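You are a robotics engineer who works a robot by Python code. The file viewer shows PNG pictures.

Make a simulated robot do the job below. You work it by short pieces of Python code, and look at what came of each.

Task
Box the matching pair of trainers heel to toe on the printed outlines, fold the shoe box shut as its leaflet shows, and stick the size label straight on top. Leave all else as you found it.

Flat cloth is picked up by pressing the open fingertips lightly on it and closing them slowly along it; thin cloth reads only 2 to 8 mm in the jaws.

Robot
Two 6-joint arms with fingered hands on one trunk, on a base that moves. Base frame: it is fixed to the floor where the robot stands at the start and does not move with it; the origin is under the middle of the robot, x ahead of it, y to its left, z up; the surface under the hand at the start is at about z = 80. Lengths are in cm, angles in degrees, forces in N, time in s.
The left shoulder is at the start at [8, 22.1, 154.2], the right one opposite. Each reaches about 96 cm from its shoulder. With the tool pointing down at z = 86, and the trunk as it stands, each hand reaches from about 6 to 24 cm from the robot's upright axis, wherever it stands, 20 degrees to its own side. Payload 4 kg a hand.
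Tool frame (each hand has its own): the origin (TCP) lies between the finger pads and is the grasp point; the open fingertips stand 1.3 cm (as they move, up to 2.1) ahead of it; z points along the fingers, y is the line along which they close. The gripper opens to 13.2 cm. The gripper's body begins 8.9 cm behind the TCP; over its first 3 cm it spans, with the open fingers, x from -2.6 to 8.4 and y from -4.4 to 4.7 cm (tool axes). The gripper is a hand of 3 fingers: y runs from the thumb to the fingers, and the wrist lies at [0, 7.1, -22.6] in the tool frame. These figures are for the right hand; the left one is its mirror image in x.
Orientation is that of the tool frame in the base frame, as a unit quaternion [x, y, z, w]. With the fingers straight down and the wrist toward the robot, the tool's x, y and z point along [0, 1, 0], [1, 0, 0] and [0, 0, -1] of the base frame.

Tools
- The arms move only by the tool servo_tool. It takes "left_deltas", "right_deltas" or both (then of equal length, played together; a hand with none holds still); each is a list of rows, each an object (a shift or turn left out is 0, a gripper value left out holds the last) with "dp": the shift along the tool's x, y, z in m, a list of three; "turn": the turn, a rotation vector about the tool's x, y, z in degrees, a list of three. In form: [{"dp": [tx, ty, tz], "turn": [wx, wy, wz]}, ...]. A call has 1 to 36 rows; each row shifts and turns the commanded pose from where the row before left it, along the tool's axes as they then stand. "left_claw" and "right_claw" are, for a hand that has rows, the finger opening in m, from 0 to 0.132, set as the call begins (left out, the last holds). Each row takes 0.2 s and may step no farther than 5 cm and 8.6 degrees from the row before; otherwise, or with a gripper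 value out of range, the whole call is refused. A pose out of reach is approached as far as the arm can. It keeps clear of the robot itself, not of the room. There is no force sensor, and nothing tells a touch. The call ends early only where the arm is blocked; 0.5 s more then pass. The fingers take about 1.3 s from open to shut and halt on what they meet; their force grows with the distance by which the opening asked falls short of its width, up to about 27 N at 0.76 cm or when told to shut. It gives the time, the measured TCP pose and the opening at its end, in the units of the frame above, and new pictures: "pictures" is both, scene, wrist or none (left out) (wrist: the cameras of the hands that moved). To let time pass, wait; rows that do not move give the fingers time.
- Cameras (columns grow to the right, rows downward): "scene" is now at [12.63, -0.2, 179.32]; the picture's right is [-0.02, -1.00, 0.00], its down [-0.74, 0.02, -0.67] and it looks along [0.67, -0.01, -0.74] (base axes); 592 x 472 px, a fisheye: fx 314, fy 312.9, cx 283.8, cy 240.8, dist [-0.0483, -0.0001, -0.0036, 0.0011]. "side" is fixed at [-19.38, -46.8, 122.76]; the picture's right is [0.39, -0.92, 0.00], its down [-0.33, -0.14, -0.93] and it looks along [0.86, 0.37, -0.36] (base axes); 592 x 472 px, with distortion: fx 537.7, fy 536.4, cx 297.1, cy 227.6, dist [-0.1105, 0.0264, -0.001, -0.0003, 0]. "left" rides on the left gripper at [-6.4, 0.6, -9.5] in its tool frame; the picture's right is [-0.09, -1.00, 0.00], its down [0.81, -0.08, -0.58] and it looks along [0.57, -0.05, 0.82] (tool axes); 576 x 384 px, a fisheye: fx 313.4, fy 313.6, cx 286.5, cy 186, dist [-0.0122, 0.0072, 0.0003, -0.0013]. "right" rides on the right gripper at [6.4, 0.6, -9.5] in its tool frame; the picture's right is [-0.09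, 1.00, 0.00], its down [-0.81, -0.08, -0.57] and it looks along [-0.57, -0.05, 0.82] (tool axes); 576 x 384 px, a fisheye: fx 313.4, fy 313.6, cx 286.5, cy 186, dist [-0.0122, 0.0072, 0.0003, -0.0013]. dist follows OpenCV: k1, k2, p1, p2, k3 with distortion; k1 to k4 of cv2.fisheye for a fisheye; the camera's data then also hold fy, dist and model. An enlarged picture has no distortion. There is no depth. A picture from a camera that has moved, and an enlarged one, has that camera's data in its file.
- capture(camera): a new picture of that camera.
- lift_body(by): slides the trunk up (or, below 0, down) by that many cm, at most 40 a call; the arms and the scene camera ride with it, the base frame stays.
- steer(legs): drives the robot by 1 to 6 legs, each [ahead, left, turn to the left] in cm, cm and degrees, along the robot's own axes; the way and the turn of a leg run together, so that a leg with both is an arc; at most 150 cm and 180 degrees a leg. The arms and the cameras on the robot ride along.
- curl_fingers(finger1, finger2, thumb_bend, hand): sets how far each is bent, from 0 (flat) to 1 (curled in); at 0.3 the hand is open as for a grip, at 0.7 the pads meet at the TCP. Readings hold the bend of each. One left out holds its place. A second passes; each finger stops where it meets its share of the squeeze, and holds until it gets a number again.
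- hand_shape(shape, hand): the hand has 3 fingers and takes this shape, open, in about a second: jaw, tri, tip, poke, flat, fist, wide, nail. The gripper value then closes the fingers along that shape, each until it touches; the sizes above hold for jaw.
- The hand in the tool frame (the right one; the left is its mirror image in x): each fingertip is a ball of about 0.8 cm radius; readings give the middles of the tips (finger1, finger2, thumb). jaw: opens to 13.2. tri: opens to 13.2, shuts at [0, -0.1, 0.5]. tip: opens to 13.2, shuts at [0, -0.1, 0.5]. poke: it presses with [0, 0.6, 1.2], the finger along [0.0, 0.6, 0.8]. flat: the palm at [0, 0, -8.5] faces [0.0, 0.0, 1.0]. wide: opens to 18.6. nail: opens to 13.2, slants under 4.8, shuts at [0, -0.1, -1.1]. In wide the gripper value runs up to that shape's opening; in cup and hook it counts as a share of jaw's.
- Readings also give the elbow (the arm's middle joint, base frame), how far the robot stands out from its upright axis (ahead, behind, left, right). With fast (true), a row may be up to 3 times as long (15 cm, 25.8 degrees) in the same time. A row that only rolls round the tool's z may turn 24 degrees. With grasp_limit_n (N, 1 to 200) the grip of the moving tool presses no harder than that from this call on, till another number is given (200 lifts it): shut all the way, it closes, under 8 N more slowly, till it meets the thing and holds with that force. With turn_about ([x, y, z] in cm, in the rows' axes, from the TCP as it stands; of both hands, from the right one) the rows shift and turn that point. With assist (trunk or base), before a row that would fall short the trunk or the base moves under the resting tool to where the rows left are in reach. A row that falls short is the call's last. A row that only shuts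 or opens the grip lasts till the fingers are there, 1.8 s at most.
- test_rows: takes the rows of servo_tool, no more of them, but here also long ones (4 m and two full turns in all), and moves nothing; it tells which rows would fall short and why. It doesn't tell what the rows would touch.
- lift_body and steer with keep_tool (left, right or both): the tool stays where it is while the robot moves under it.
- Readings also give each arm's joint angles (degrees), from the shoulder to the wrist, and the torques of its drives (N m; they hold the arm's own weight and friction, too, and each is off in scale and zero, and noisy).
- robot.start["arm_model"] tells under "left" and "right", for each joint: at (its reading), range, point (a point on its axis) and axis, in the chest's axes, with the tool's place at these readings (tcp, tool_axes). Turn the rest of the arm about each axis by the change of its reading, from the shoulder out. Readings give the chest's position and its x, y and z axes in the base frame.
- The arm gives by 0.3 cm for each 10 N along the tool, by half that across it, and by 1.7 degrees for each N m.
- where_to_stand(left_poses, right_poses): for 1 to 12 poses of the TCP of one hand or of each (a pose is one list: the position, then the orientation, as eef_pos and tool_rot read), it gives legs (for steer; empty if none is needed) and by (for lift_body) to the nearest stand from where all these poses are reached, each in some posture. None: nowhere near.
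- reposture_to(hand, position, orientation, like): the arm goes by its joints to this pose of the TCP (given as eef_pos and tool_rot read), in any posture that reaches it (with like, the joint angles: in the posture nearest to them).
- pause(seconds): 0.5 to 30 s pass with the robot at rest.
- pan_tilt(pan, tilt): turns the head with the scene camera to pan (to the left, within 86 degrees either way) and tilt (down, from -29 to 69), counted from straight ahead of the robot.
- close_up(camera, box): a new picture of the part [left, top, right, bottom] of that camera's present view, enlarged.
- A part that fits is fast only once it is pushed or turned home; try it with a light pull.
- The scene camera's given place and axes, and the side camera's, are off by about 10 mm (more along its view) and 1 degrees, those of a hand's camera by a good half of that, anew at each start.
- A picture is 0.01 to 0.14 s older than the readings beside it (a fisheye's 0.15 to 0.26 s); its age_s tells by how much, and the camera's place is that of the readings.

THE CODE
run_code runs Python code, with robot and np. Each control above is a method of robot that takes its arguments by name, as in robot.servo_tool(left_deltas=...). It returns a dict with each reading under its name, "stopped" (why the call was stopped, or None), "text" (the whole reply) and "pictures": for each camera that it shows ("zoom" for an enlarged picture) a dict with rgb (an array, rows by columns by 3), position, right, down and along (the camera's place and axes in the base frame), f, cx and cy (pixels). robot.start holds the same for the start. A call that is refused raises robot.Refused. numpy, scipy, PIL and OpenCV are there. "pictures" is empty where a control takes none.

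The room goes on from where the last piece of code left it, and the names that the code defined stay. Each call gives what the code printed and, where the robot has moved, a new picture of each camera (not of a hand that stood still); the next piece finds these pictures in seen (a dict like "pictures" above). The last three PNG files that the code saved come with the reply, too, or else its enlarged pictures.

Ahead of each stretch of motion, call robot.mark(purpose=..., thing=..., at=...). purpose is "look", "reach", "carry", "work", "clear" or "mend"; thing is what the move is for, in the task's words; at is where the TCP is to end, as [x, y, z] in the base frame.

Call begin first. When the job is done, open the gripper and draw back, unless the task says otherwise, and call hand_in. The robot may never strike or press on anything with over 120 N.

Request:
begin()

```text
The code runs in /workdir/runs/start0.
clock: 0.0
left_eef_pos: [72.88, 22.02, 101.09]
left_tool_rot: [0.685, 0.685, 0.175, 0.175]
left_gripper_width: 13.19
left_shape: jaw
left_bend: [0.3, 0.3, 0.3]
left_fingertips: [[-1.24, 7.31, 0.5], [1.22, 7.46, 0.57], [-0.04, -7.43, 0.47]]
left_joint angles: [0.0, 36.6, 0.0, 56.8, 0.0, -104.6, -0.1]
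left_joint torques: [0.22, 19.37, 0.18, 6.73, -0.12, -0.3, 0.0]
left_elbow: [33.6, 22.06, 126.27]
right_eef_pos: [63.94, -23.69, 97.11]
right_tool_rot: [0.707, 0.707, 0.0, 0.0]
right_gripper_width: 13.22
right_shape: jaw
right_bend: [0.3, 0.3, 0.3]
right_fingertips: [[1.2, 7.39, 0.49], [-1.21, 7.38, 0.51], [-0.07, -7.49, 0.45]]
right_joint angles: [1.5, 47.7, 0.0, 28.6, -1.1, -116.1, -1.6]
right_joint torques: [-0.81, 19.77, -0.92, 6.64, -0.05, -0.56, 0.08]
right_elbow: [38.45, -23.26, 131.77]
trunk travel left (down, up): [-79.5, 4.5]
robot x, y, heading: [-0.15, -0.12, -0.2]
stands out: [80.7, 29.0, 29.2, 29.4]
chest position: [0.69, 0.03, 154.14]
chest axes: [[1.0, 0.0, -0.0038], [0.0, 1.0, 0.0], [0.0038, 0.0, 1.0]]
head pan, tilt: [-1.3, 47.4]
at 0 s; pictures: scene, right, left, side
```

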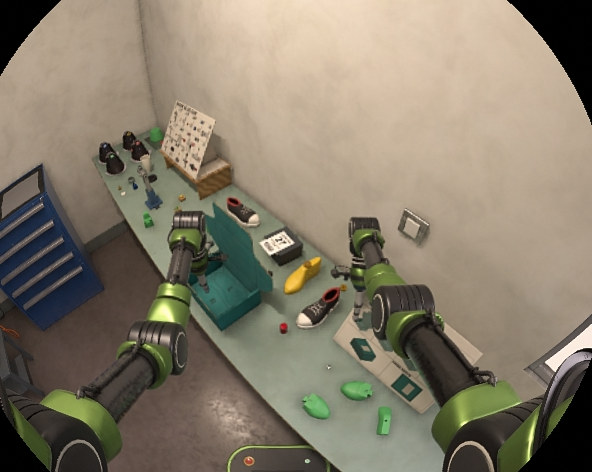

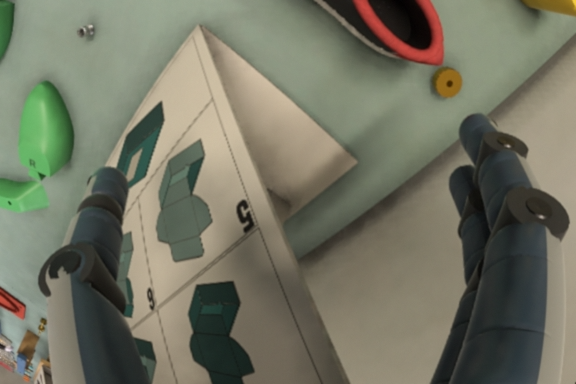

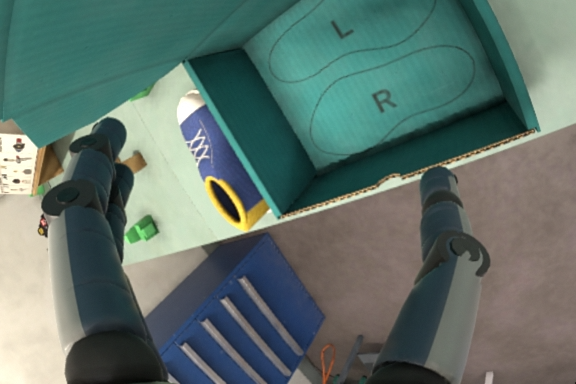

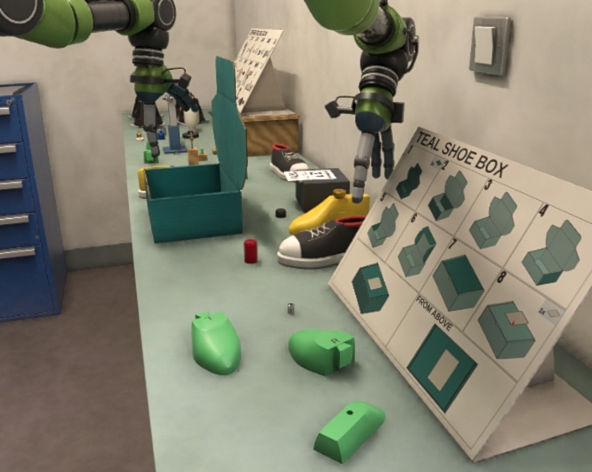

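```python
import json
from PIL import Image
print(robot.start.keys())
print(robot.start['arm_model'])
for k,v in robot.start['pictures'].items():
    print(k,{a:b for a,b in v.items() if a!='rgb'})
r=robot.close_up(camera='side',box=[325,115,592,330])
r=robot.close_up(camera='side',box=[325,250,592,465])
r=robot.close_up(camera='scene',box=[170,180,370,340])
```

```text
dict_keys(['stopped', 'text', 'clock', 'left_eef_pos', 'left_tool_rot', 'left_gripper_width', 'left_shape', 'left_bend', 'left_fingertips', 'left_joint angles', 'left_joint torques', 'left_elbow', 'right_eef_pos', 'right_tool_rot', 'right_gripper_width', 'right_shape', 'right_bend', 'right_fingertips', 'right_joint angles', 'right_joint torques', 'right_elbow', 'trunk travel left (down, up)', 'robot x, y, heading', 'stands out', 'chest position', 'chest axes', 'head pan, tilt', 'pictures', 'arm_model'])
{'left': {'at': [-0.01, 36.61, 0.0, 56.77, -0.02, -104.58, -0.07], 'range': [[-107.0, 107.0], [-66.0, 124.0], [0.0, 0.0], [2.0, 147.0], [-164.0, 164.0], [-115.0, 115.0], [-172.0, 172.0]], 'point': [[7.38, 22.09, 10.4], [7.42, 22.09, 0.04], [14.16, 22.09, -8.96], [32.93, 22.09, -27.7], [44.09, 22.09, -30.8], [67.3, 22.08, -29.34], [65.97, 22.09, -36.21]], 'axis': [[-0.0038, 0.0, 1.0], [-0.0001, -1.0, 0.0], [0.0, 0.0, 0.0], [-0.0001, -1.0, 0.0], [-0.998, 0.0001, -0.0627], [-0.0001, -1.0, -0.0004], [0.1905, -0.0004, 0.9817]], 'slides': [False, False, False, False, False, False, False], 'tcp': [72.06, 22.08, -52.5], 'tool_axes': [[0.0013, 1.0, 0.0001], [0.8745, -0.0012, 0.4851], [0.4851, -0.0005, -0.8745]]}, 'right': {'at': [1.48, 47.65, 0.0, 28.55, -1.05, -116.06, -1.6], 'range': [[-107.0, 107.0], [-66.0, 124.0], [0.0, 0.0], [2.0, 147.0], [-164.0, 164.0], [-115.0, 115.0], [-172.0, 172.0]], 'point': [[7.38, -22.08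, 10.4], [7.42, -22.08, 0.04], [15.76, -22.29, -7.5], [37.76, -22.86, -22.3], [47.5, -23.11, -28.56], [70.1, -23.7, -34.02], [65.64, -23.7, -39.41]], 'axis': [[0.0038, 0.0, -1.0], [-0.0259, -0.9997, -0.0001], [0.0, 0.0, 0.0], [-0.0259, -0.9997, -0.0001], [0.9717, -0.0252, -0.2348], [-0.0216, -0.9996, 0.0178], [-0.6381, 0.0, -0.77]], 'slides': [False, False, False, False, False, False, False], 'tcp': [63.17, -23.7, -56.62], 'tool_axes': [[0.0, 1.0, 0.0], [1.0, 0.0, 0.0061], [0.0061, 0.0, -1.0]]}}
scene {'position': array([ 12.63,  -0.2 , 179.32]), 'right': array([-0.022 , -0.9998,  0.    ]), 'down': array([-0.7389,  0.0162, -0.6736]), 'along': array([ 0.6734, -0.0148, -0.7391]), 'f': 314.0, 'cx': 283.8, 'cy': 240.8, 'fy': 312.9, 'dist': array([-0.0483, -0.0001, -0.0036,  0.0011]), 'model': 'fisheye', 'age_s': 0.213}
right {'position': array([ 64.52, -17.35, 106.55]), 'right': array([ 0.9957, -0.0924, -0.0023]), 'down': array([-0.0743, -0.8148,  0.5749]), 'along': array([-0.055 , -0.5724, -0.8182]), 'f': 313.4, 'cx': 286.5, 'cy': 186.0, 'fy': 313.6, 'dist': array([-0.0122,  0.0072,  0.0003, -0.0013]), 'model': 'fisheye', 'age_s': 0.191}
left {'position': array([ 68.85,  15.75, 109.8 ]), 'right': array([-0.8741, -0.0913, -0.4771]), 'down': array([-0.3414,  0.8142,  0.4697]), 'along': array([ 0.3455,  0.5735, -0.7429]), 'f': 313.4, 'cx': 286.5, 'cy': 186.0, 'fy': 313.6, 'dist': array([-0.0122,  0.0072,  0.0003, -0.0013]), 'model': 'fisheye', 'age_s': 0.205}
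side {'position': array([-19.38, -46.8 , 122.76]), 'right': array([ 0.3946, -0.9188,  0.    ]), 'down': array([-0.3348, -0.1438, -0.9312]), 'along': array([ 0.8557,  0.3675, -0.3644]), 'f': 537.7, 'cx': 297.1, 'cy': 227.6, 'fy': 536.4, 'dist': array([-0.1105,  0.0264, -0.001 , -0.0003,  0.    ]), 'model': 'radial', 'age_s': 0.088}
at 0 s; pictures: 002_zoom.png, 003_zoom.png, 004_zoom.png
```

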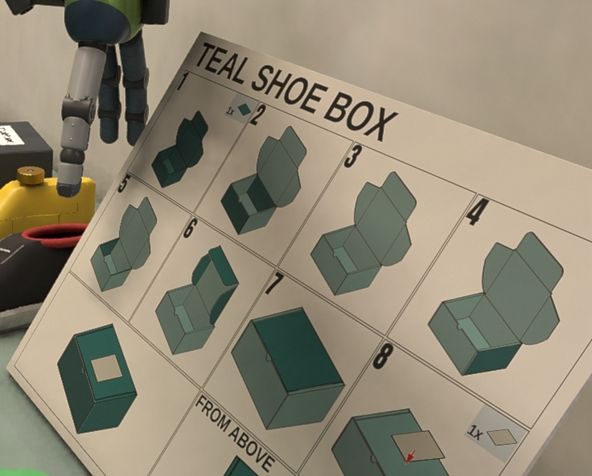

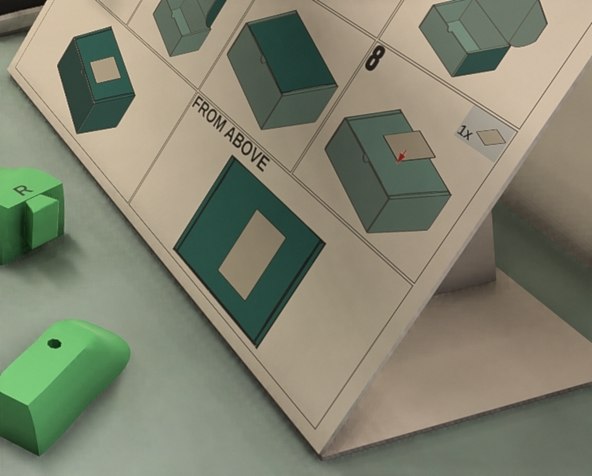

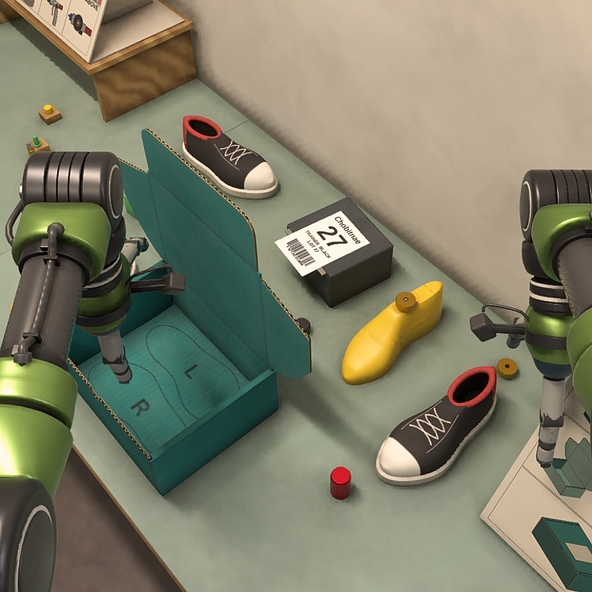

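```python
r=robot.close_up(camera='side',box=[385,150,485,230])
r=robot.close_up(camera='side',box=[460,180,592,290])
r=robot.close_up(camera='side',box=[360,195,490,315])
```

```text
at 0 s; pictures: 005_zoom.png, 006_zoom.png, 007_zoom.png
```

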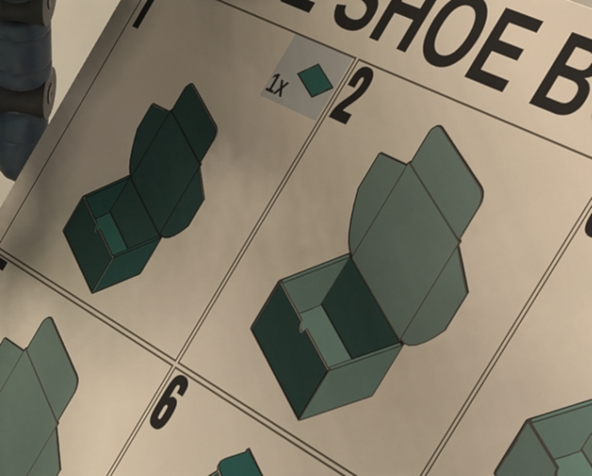

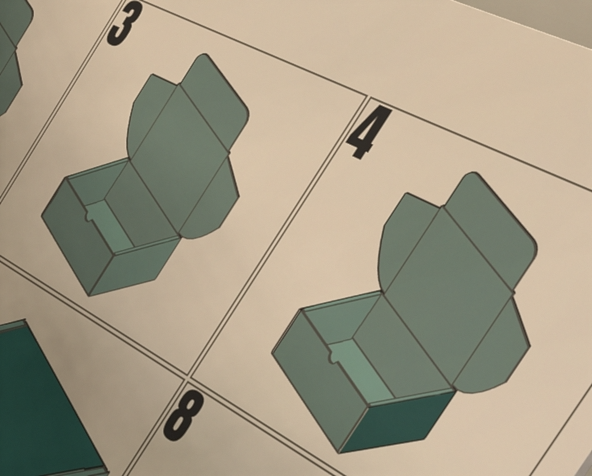

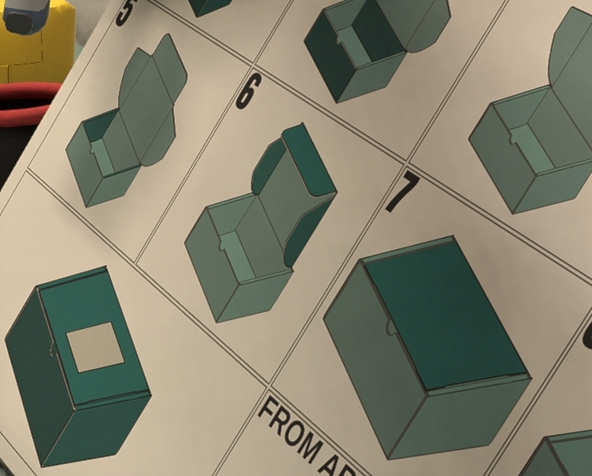

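```python
r=robot.close_up(camera='side',box=[425,245,565,365])
r=robot.close_up(camera='side',box=[340,255,490,415])
r=robot.close_up(camera='side',box=[110,45,350,265])
```

```text
at 0 s; pictures: 008_zoom.png, 009_zoom.png, 010_zoom.png
```

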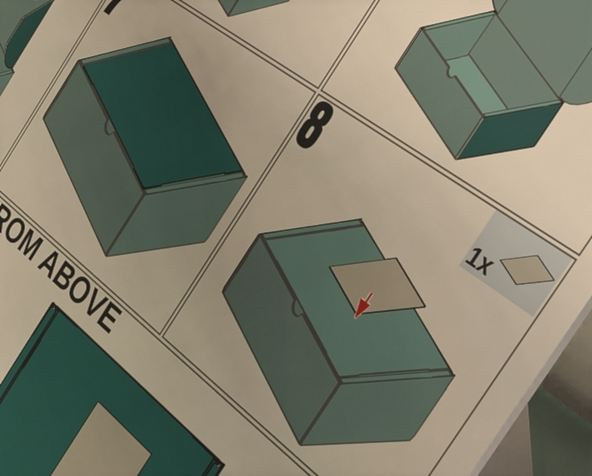

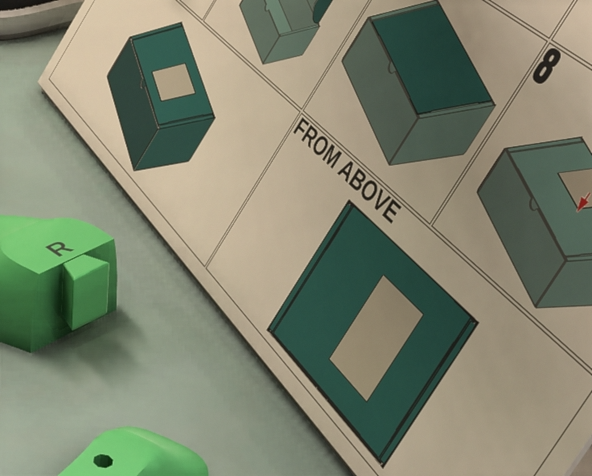

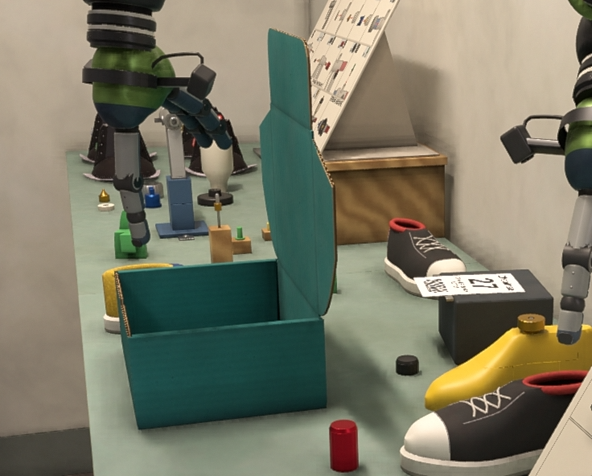

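```python
import cv2
from scipy.spatial.transform import Rotation as Rot, Slerp
np.set_printoptions(precision=2,suppress=True,linewidth=150)
def camR(c):
    return np.array([c['right'],c['down'],c['along']],float)
def proj(c,P):
    P=np.atleast_2d(np.array(P,float))
    q=(P-np.array(c['position']))@camR(c).T
    fx=c['f'];fy=c.get('fy',fx)
    m=c.get('model',None)
    if m=='fisheye':
        r=np.hypot(q[:,0],q[:,1]);th=np.arctan2(r,q[:,2]);k=c['dist']
        td=th*(1+k[0]*th**2+k[1]*th**4+k[2]*th**6+k[3]*th**8)
        s=td/np.maximum(r,1e-9);x=q[:,0]*s;y=q[:,1]*s
    else:
        x=q[:,0]/q[:,2];y=q[:,1]/q[:,2]
        if m=='radial':
            k1,k2,p1,p2,k3=c['dist'];r2=x*x+y*y;g=1+k1*r2+k2*r2**2+k3*r2**3
            x,y=x*g+2*p1*x*y+p2*(r2+2*x*x),y*g+p1*(r2+2*y*y)+2*p2*x*y
    return np.stack([fx*x+c['cx'],fy*y+c['cy']],1)
def ray(c,uv):
    fx=c['f'];fy=c.get('fy',fx)
    x=(uv[0]-c['cx'])/fx;y=(uv[1]-c['cy'])/fy
    m=c.get('model',None)
    if m=='fisheye':
        td=np.hypot(x,y);th=td;k=c['dist']
        for i in range(20): th=td/(1+k[0]*th**2+k[1]*th**4+k[2]*th**6+k[3]*th**8)
        s=np.sin(th)/max(td,1e-9);d=np.array([x*s,y*s,np.cos(th)])
    else:
        if m=='radial':
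            k1,k2,p1,p2,k3=c['dist'];xd,yd=x,y
            for i in range(20):
                r2=x*x+y*y;g=1+k1*r2+k2*r2**2+k3*r2**3
                x,y=(xd-2*p1*x*y-p2*(r2+2*x*x))/g,(yd-p1*(r2+2*y*y)-2*p2*x*y)/g
        d=np.array([x,y,1.]);d/=np.linalg.norm(d)
    return camR(c).T@d
def onz(c,uv,z):
    d=ray(c,uv);o=np.array(c['position']);return o+d*(z-o[2])/d[2]
def onplane(c,uv,p,n):
    d=ray(c,uv);o=np.array(c['position']);return o+d*((np.array(p)-o)@n)/(d@n)
def tri(*obs):
    A=np.zeros((3,3));b=np.zeros(3)
    for c,uv in obs:
        d=ray(c,uv);M=np.eye(3)-np.outer(d,d);A+=M;b+=M@np.array(c['position'])
    p=np.linalg.solve(A,b)
    e=[np.linalg.norm(np.cross(p-np.array(c['position']),ray(c,uv))) for c,uv in obs]
    return p,np.array(e)
def zoom(cam,box):
    r=robot.close_up(camera=cam,box=[int(round(b)) for b in box]);return r['pictures']['zoom']
S0=robot.start['pictures']
zA=zoom('scene',[170,180,370,340]);print({a:b for a,b in zA.items() if a!='rgb'})
zB=zoom('side',[110,45,350,265]);print({a:b for a,b in zB.items() if a!='rgb'})
# box corners
print('front right bottom',tri((zA,(164,494)),(zB,(139,427))))
print('back right bottom',tri((zA,(279,409)),(zB,(325,406))))
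print('front right top',tri((zA,(151,459)),(zB,(128,336))))
print('back right top',tri((zA,(276,370)),(zB,(323,318))))
print('red top',tri((zA,(341,476)),(zB,(343,425))))
print('tree knob',tri((zA,(406,299)),(zB,(531,317))))
for uv in [(72,446),(186,590)]: print(onz(zA,uv,80))
zC=zoom('scene',[80,90,260,250])
```

```text
{'position': array([ 12.63,  -0.2 , 179.32]), 'right': array([-0.02, -1.  ,  0.  ]), 'down': array([-0.74,  0.02, -0.67]), 'along': array([ 0.67, -0.01, -0.74]), 'f': 853.8, 'cx': 340.1, 'cy': 235.7, 'age_s': 0.213}
{'position': array([-19.38, -46.8 , 122.76]), 'right': array([ 0.39, -0.92,  0.  ]), 'down': array([-0.33, -0.14, -0.93]), 'along': array([ 0.86,  0.37, -0.36]), 'f': 1134.8, 'cx': 441.7, 'cy': 395.7, 'age_s': 0.088}
front right bottom (array([60.95, 20.01, 80.12]), array([0.67, 0.67]))
back right bottom (array([72.57,  6.1 , 80.17]), array([0.67, 0.67]))
front right top (array([60.84, 20.08, 89.34]), array([0.67, 0.67]))
back right top (array([72.63,  5.97, 89.38]), array([0.69, 0.69]))
red top (array([61.06, -2.  , 83.85]), array([0.82, 0.82]))
tree knob (array([ 84.44, -11.3 ,  88.16]), array([0.72, 0.72]))
[67.32 33.07 80.  ]
[48.78 16.61 80.  ]
at 0 s; pictures: 011_zoom.png, 012_zoom.png, 013_zoom.png
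```

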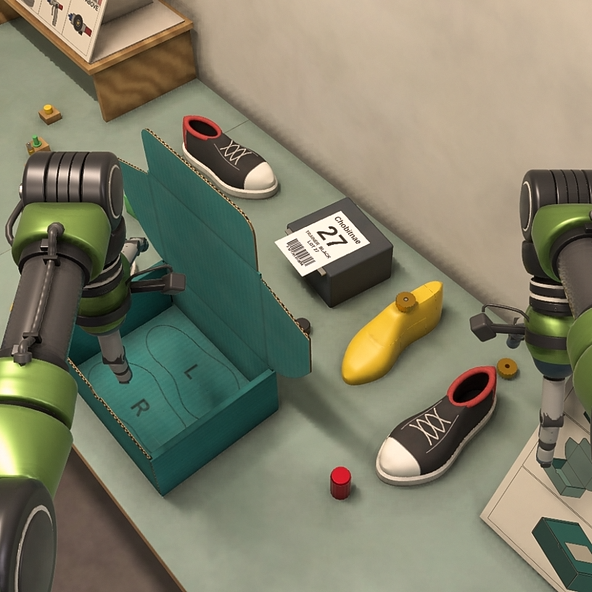

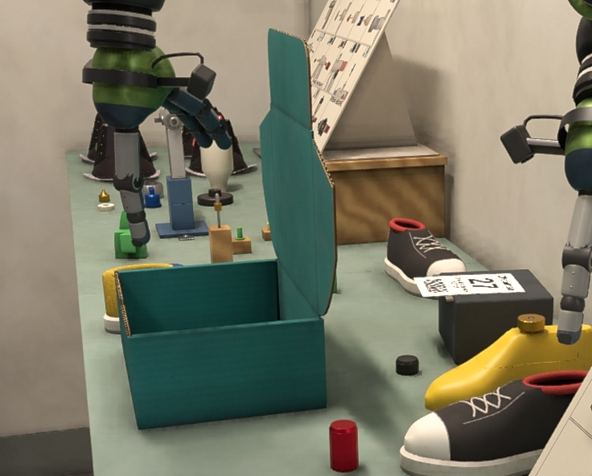

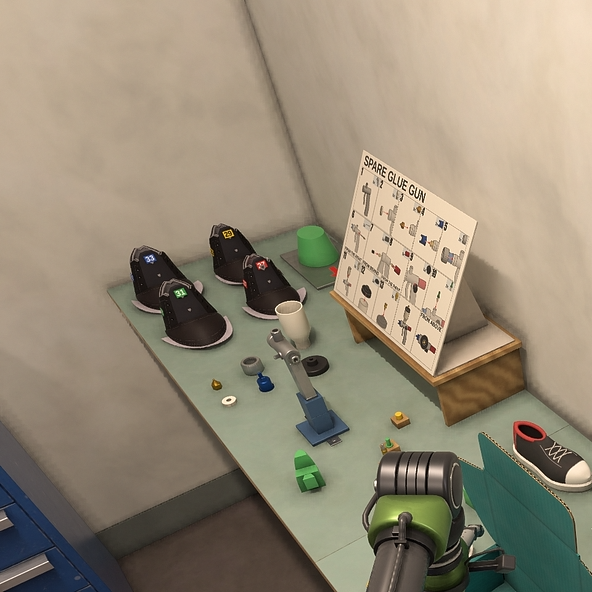

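```python
z_sh1=zoom('scene',[285,275,355,340])
z_sh2=zoom('scene',[212,185,275,240])
z_lab=zoom('scene',[250,218,315,275])
```

```text
at 0 s; pictures: 014_zoom.png, 015_zoom.png, 016_zoom.png
```

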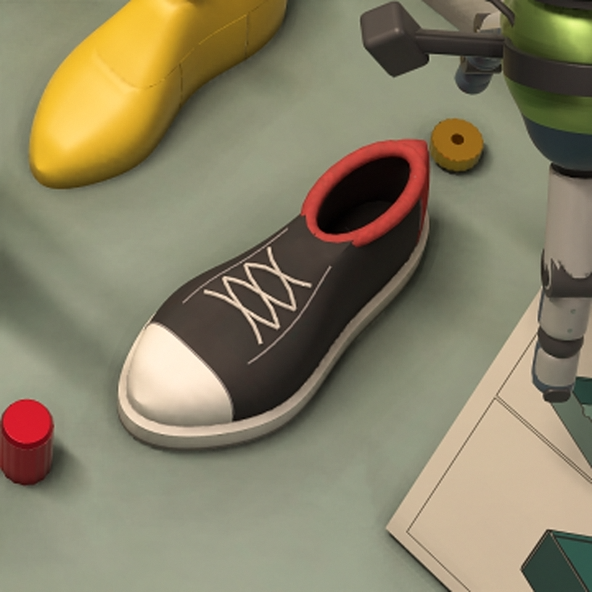

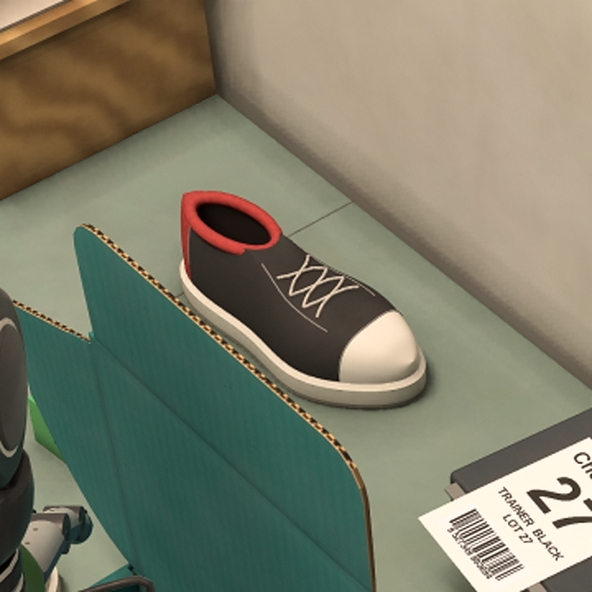

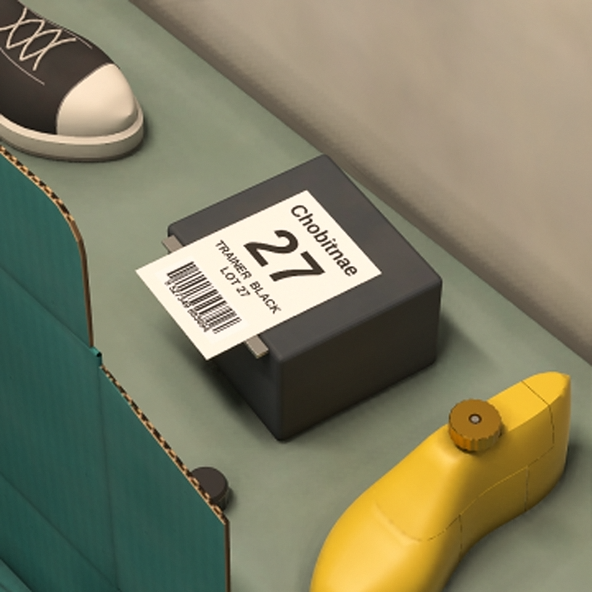

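```python
z_l1=zoom('left',[160,0,560,240])
z_l2=zoom('left',[0,0,300,240])
z_s3=zoom('side',[255,135,375,275])
```

```text
at 0 s; pictures: 017_zoom.png, 018_zoom.png, 019_zoom.png
```

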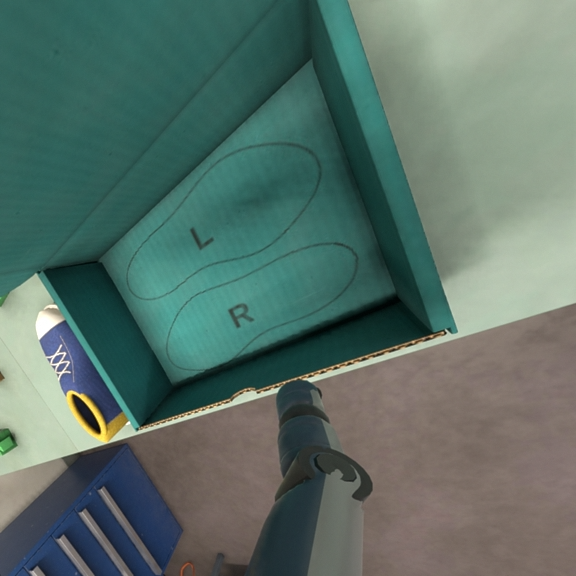

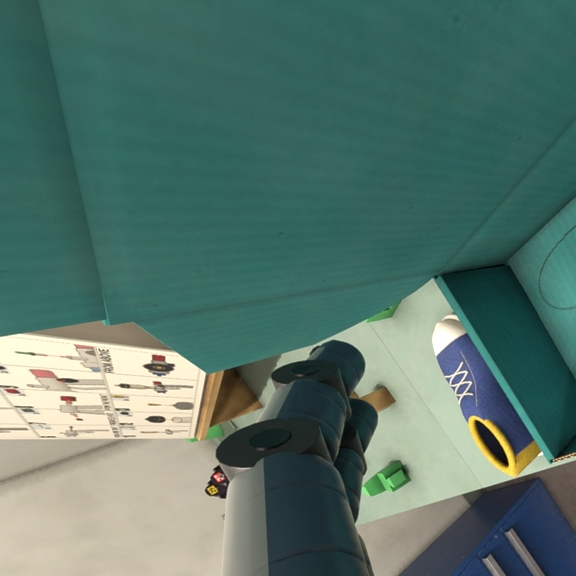

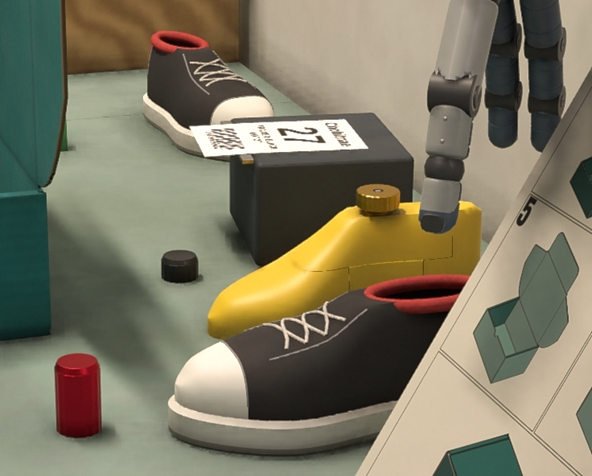

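```python
def ortho(c,origin,ex,ey,xr,yr,res=0.05):
    # picture: up = +ex, left = +ey
    xs=np.arange(xr[1],xr[0],-res);ys=np.arange(yr[1],yr[0],-res)
    X,Y=np.meshgrid(xs,ys,indexing='ij')
    P=np.array(origin,float)+X[...,None]*np.array(ex)+Y[...,None]*np.array(ey)
    uv=proj(c,P.reshape(-1,3)).reshape(X.shape+(2,)).astype(np.float32)
    return cv2.remap(np.ascontiguousarray(c['rgb']),uv[...,0],uv[...,1],cv2.INTER_CUBIC)
def grid(im,xr,yr,res,step=5):
    im=im.copy()
    for x in np.arange(np.ceil(xr[0]/step)*step,xr[1],step):
        r=int(round((xr[1]-x)/res));ov=im.copy();cv2.line(ov,(0,r),(im.shape[1],r),(255,255,0),1);im=cv2.addWeighted(ov,.35,im,.65,0);cv2.putText(im,'%g'%x,(2,r-2),0,0.4,(255,255,0),1)
    for y in np.arange(np.ceil(yr[0]/step)*step,yr[1],step):
        cc=int(round((yr[1]-y)/res));ov=im.copy();cv2.line(ov,(cc,0),(cc,im.shape[0]),(255,255,0),1);im=cv2.addWeighted(ov,.35,im,.65,0);cv2.putText(im,'%g'%y,(cc+2,12),0,0.4,(255,255,0),1)
    return im
def save(im,name): Image.fromarray(im).save(name)
a=np.radians(-50);EX=np.array([np.cos(a),np.sin(a),0]);EY=np.array([-np.sin(a),np.cos(a),0]);EZ=np.array([0,0,1.])
O=np.array([60.95,20.01,80.])
xr=(-10,55);yr=(-40,50)
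save(grid(ortho(zA,O,EX,EY,xr,yr,0.08),xr,yr,0.08),'top_scene.png')
xr=(-5,25);yr=(-5,35)
save(grid(ortho(z_l1,O+[0,0,.3],EX,EY,xr,yr,0.04),xr,yr,0.04),'top_left.png')
print(z_l1['right'].tolist())
```

```text
[-0.8741, -0.0913, -0.4771]
at 0 s; pictures: top_scene.png, top_left.png
```

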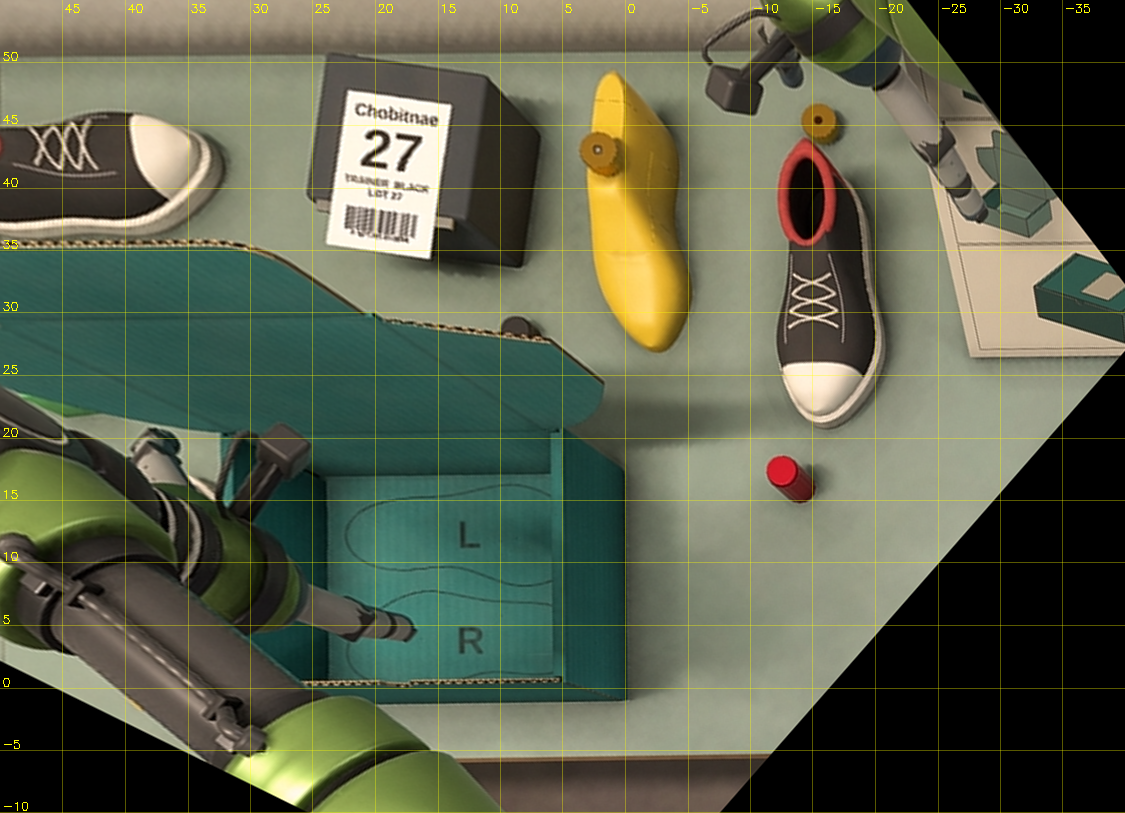

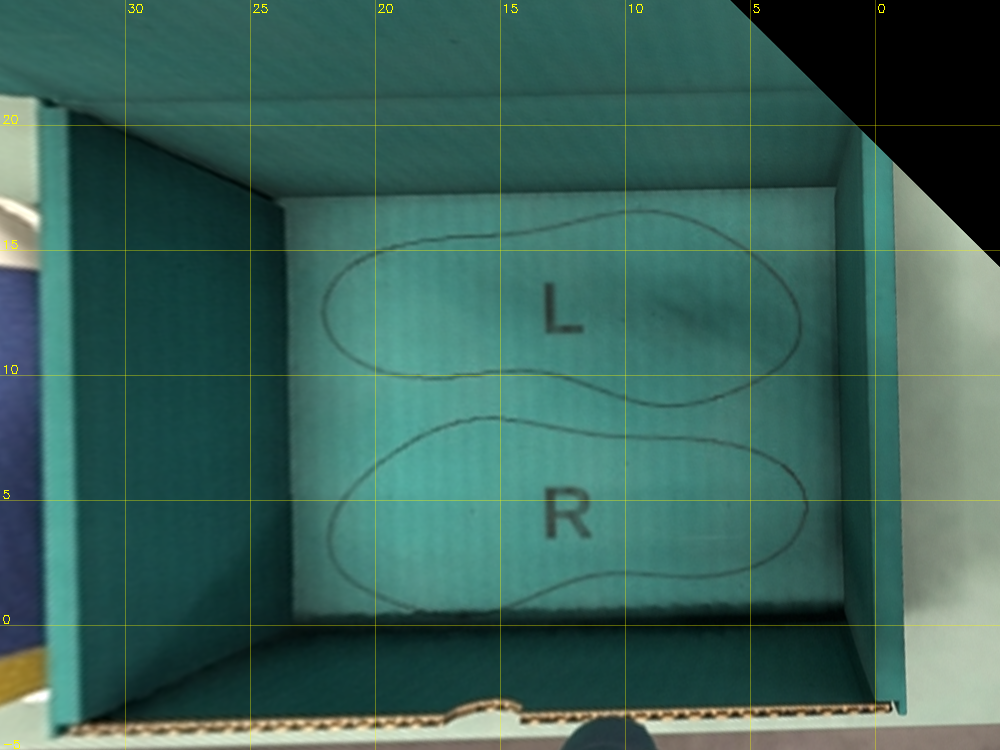

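```python
xr=(-130,60);yr=(-100,160)
im=ortho(S0['scene'],O*[1,1,0],EX,EY,xr,yr,0.25)
im=grid(im,xr,yr,0.25,20)
for X,Y in [(-23.85,-59.55),(-31,12.4)]:
    cv2.circle(im,(int((yr[1]-Y)/.25),int((xr[1]-X)/.25)),int(30/.25),(255,0,0),1)
save(im,'floor.png')
AM=robot.start['arm_model']
JI=[0,1,3,4,5,6]
def rotv(a,deg): return Rot.from_rotvec(np.array(a,float)/np.linalg.norm(a)*np.radians(deg)).as_matrix()
def fk(h,q,pts=False):
    m=AM[h];R=np.eye(3);t=np.zeros(3);P=[];A=[]
    for i in JI:
        p=np.array(m['point'][i]);ax=np.array(m['axis'][i])
        P.append(R@p+t);A.append(R@ax)
        Ri=rotv(ax,q[i]-m['at'][i]);t=R@(p-Ri@p)+t;R=R@Ri
    T=np.array(m['tool_axes']).T
    u,s,vt=np.linalg.svd(T);T=u@vt
    p=R@np.array(m['tcp'])+t
    return (p,R@T,P,A) if pts else (p,R@T)
def ik(h,p,R,q0,it=60):
    q=np.array(q0,float)
    for k in range(it):
        pp,RR,P,A=fk(h,q,True)
        e=np.r_[p-pp,20*Rot.from_matrix(R@RR.T).as_rotvec()]
        if np.linalg.norm(e)<0.01:break
        J=np.array([np.r_[np.cross(a,pp-o),20*a] for o,a in zip(P,A)]).T
        d=np.degrees(J.T@np.linalg.solve(J@J.T+0.3*np.eye(6),e))
        d*=min(1,20/np.abs(d).max())
        q[JI]+=d
    return q,np.linalg.norm(e)
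def margin(h,q):
    r=np.array(AM[h]['range'])[JI];return np.minimum(q[JI]-r[:,0],r[:,1]-q[JI]).min()
for h in ['left','right']:
    p,R=fk(h,np.array(robot.start[h+'_joint angles']));C=np.array(robot.start['chest axes']).T
    print(C@p+robot.start['chest position'],robot.start[h+'_eef_pos'])
zz=zoom('scene',[0,230,240,472])
zz=zoom('side',[100,10,230,170])
```

```text
[ 72.55  22.11 101.37] [72.88, 22.02, 101.09]
[ 63.71 -23.71  97.36] [63.94, -23.69, 97.11]
at 0 s; pictures: floor.png
```

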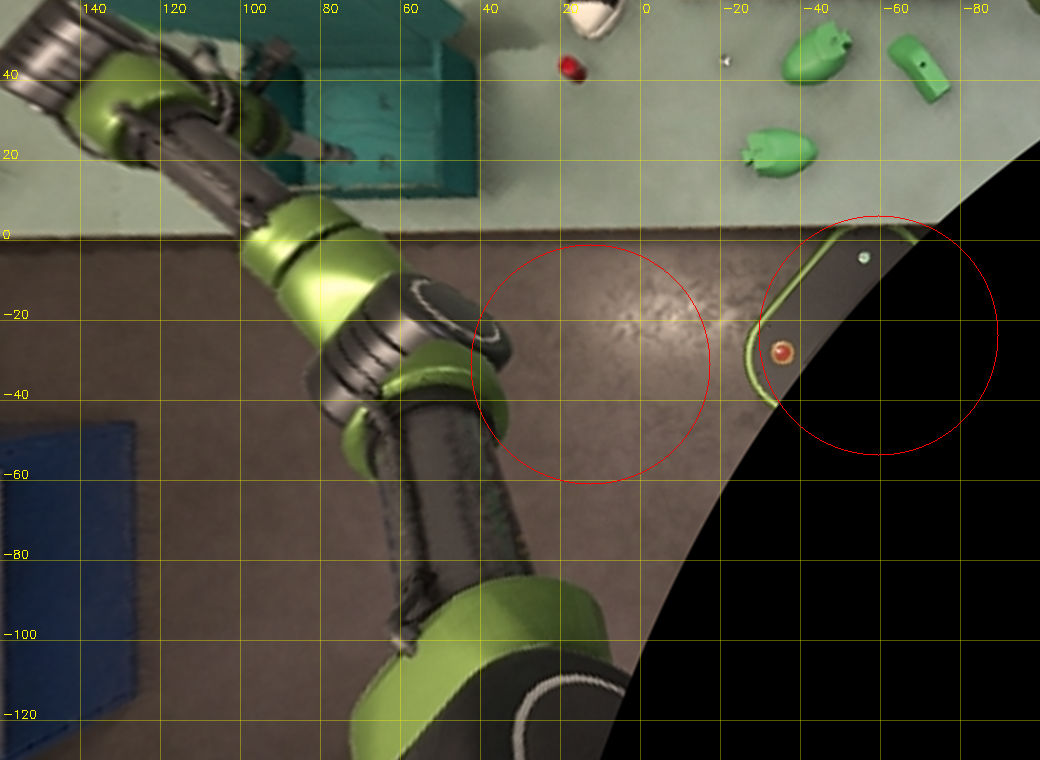

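```python
def pose(r,h): return np.array(r[h+'_eef_pos'],float),Rot.from_quat(r[h+'_tool_rot']).as_matrix()
def tips(r,h):
    p,R=pose(r,h);return p+np.array(r[h+'_fingertips'])@R.T
def draw(c,P,col=(255,255,0),im=None,rad=3):
    im=np.ascontiguousarray(c['rgb']).copy() if im is None else im
    for u in proj(c,P): cv2.circle(im,(int(round(u[0]*16)),int(round(u[1]*16))),rad*16,col,1,cv2.LINE_AA,4)
    return im
R0=robot.start
T0=np.vstack([tips(R0,'left'),tips(R0,'right')]);print(T0)
c1=zoom('side',[310,70,430,215]);c2=zoom('side',[110,45,220,175]);c3=zoom('scene',[320,240,410,335]);c4=zoom('scene',[175,230,255,305])
save(np.hstack([draw(c1,T0),draw(c2,T0)]),'a.png');save(np.hstack([draw(c3,T0),draw(c4,T0)]),'b.png')
save(np.hstack([draw(S0['left'],T0[:3]),draw(S0['right'],T0[3:])]),'c.png')
print(c1['rgb'].shape,c3['rgb'].shape)
```

```text
[[ 79.53  20.78 104.16]
 [ 79.7   23.24 104.17]
 [ 66.59  21.98  97.11]
 [ 71.33 -22.49  96.62]
 [ 71.32 -24.9   96.6 ]
 [ 56.45 -23.76  96.66]]
(476, 592, 3) (592, 592, 3)
at 0 s; pictures: a.png, b.png, c.png
```

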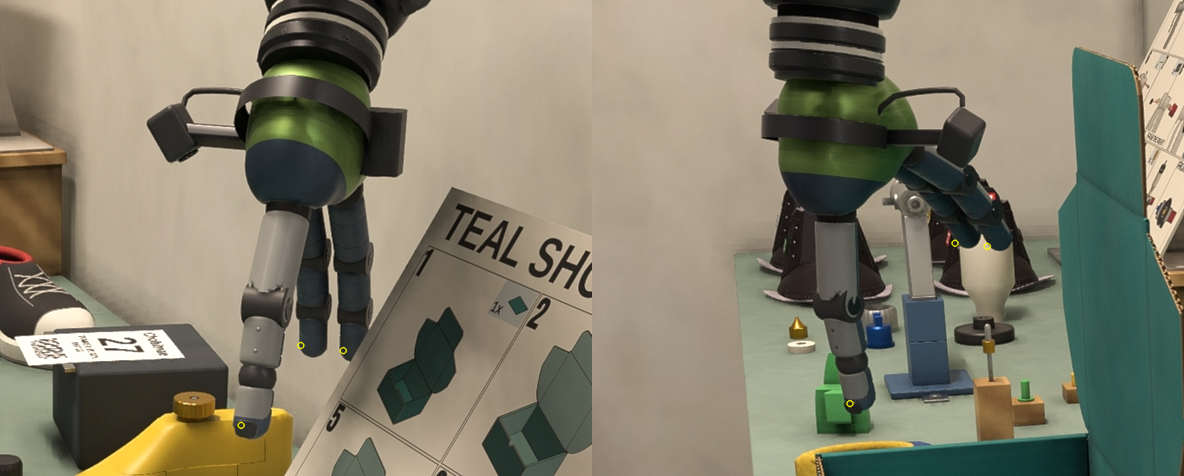

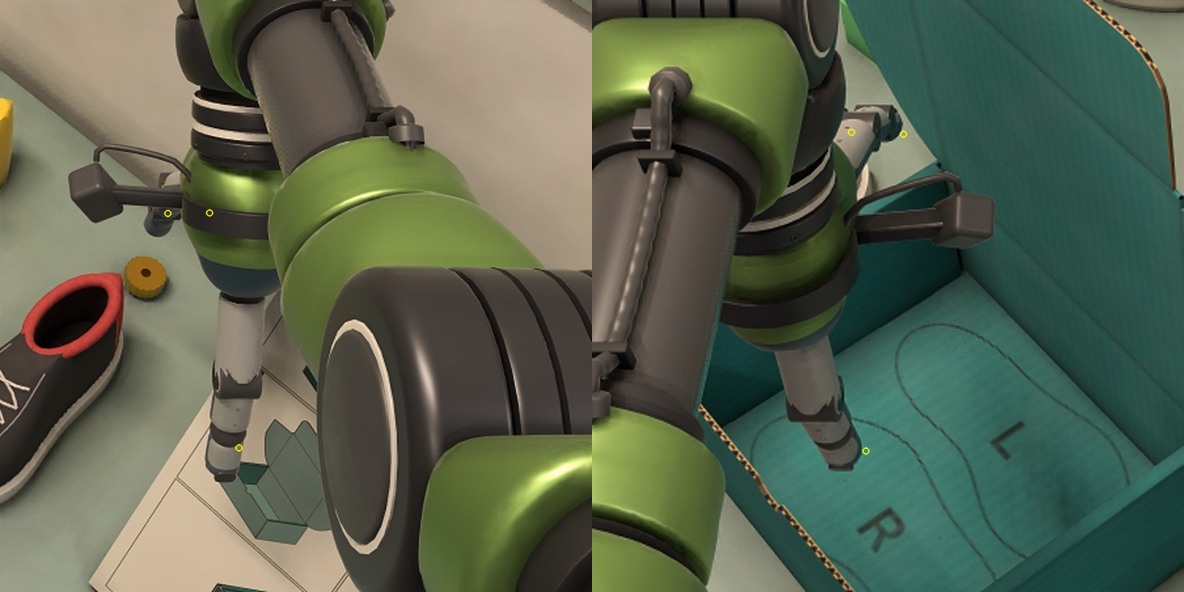

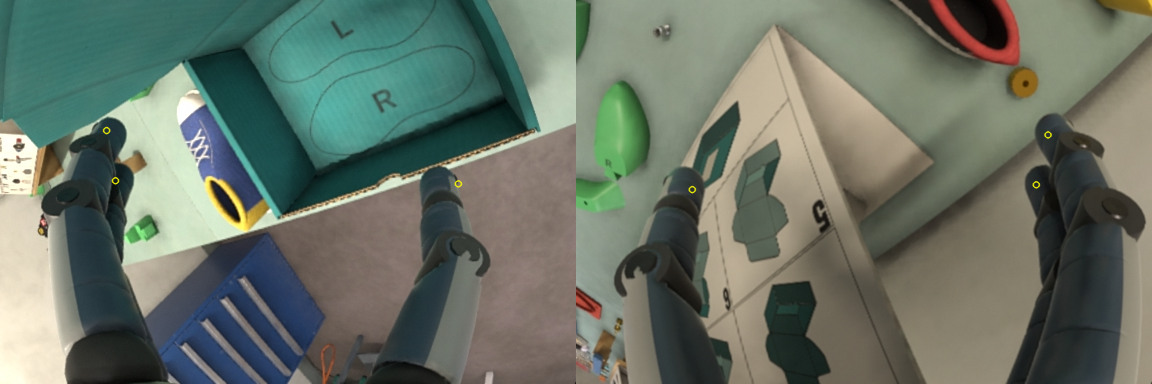

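```python
def tile(ims,n=2):
    h=max(i.shape[0] for i in ims);w=max(i.shape[1] for i in ims)
    ims=[np.pad(i,((0,h-i.shape[0]),(0,w-i.shape[1]),(0,0))) for i in ims]
    while len(ims)%n: ims.append(np.zeros_like(ims[0]))
    return np.vstack([np.hstack(ims[i:i+n]) for i in range(0,len(ims),n)])
l_a=zoom('left',[60,100,170,210]);l_b=zoom('left',[390,110,550,230]);r_a=zoom('right',[420,50,540,210]);r_b=zoom('right',[50,10,230,220])
save(tile([draw(l_a,T0[:3]),draw(l_b,T0[:3])]),'a.png');save(tile([draw(r_a,T0[3:]),draw(r_b,T0[3:])]),'b.png')
s_a=zoom('scene',[300,330,380,410]);d_a=zoom('side',[235,230,345,325])
save(tile([s_a['rgb'],d_a['rgb']]),'c.png')
print(l_a['rgb'].shape,r_a['rgb'].shape)
```

```text
(576, 576, 3) (576, 576, 3)
at 0 s; pictures: a.png, b.png, c.png
```

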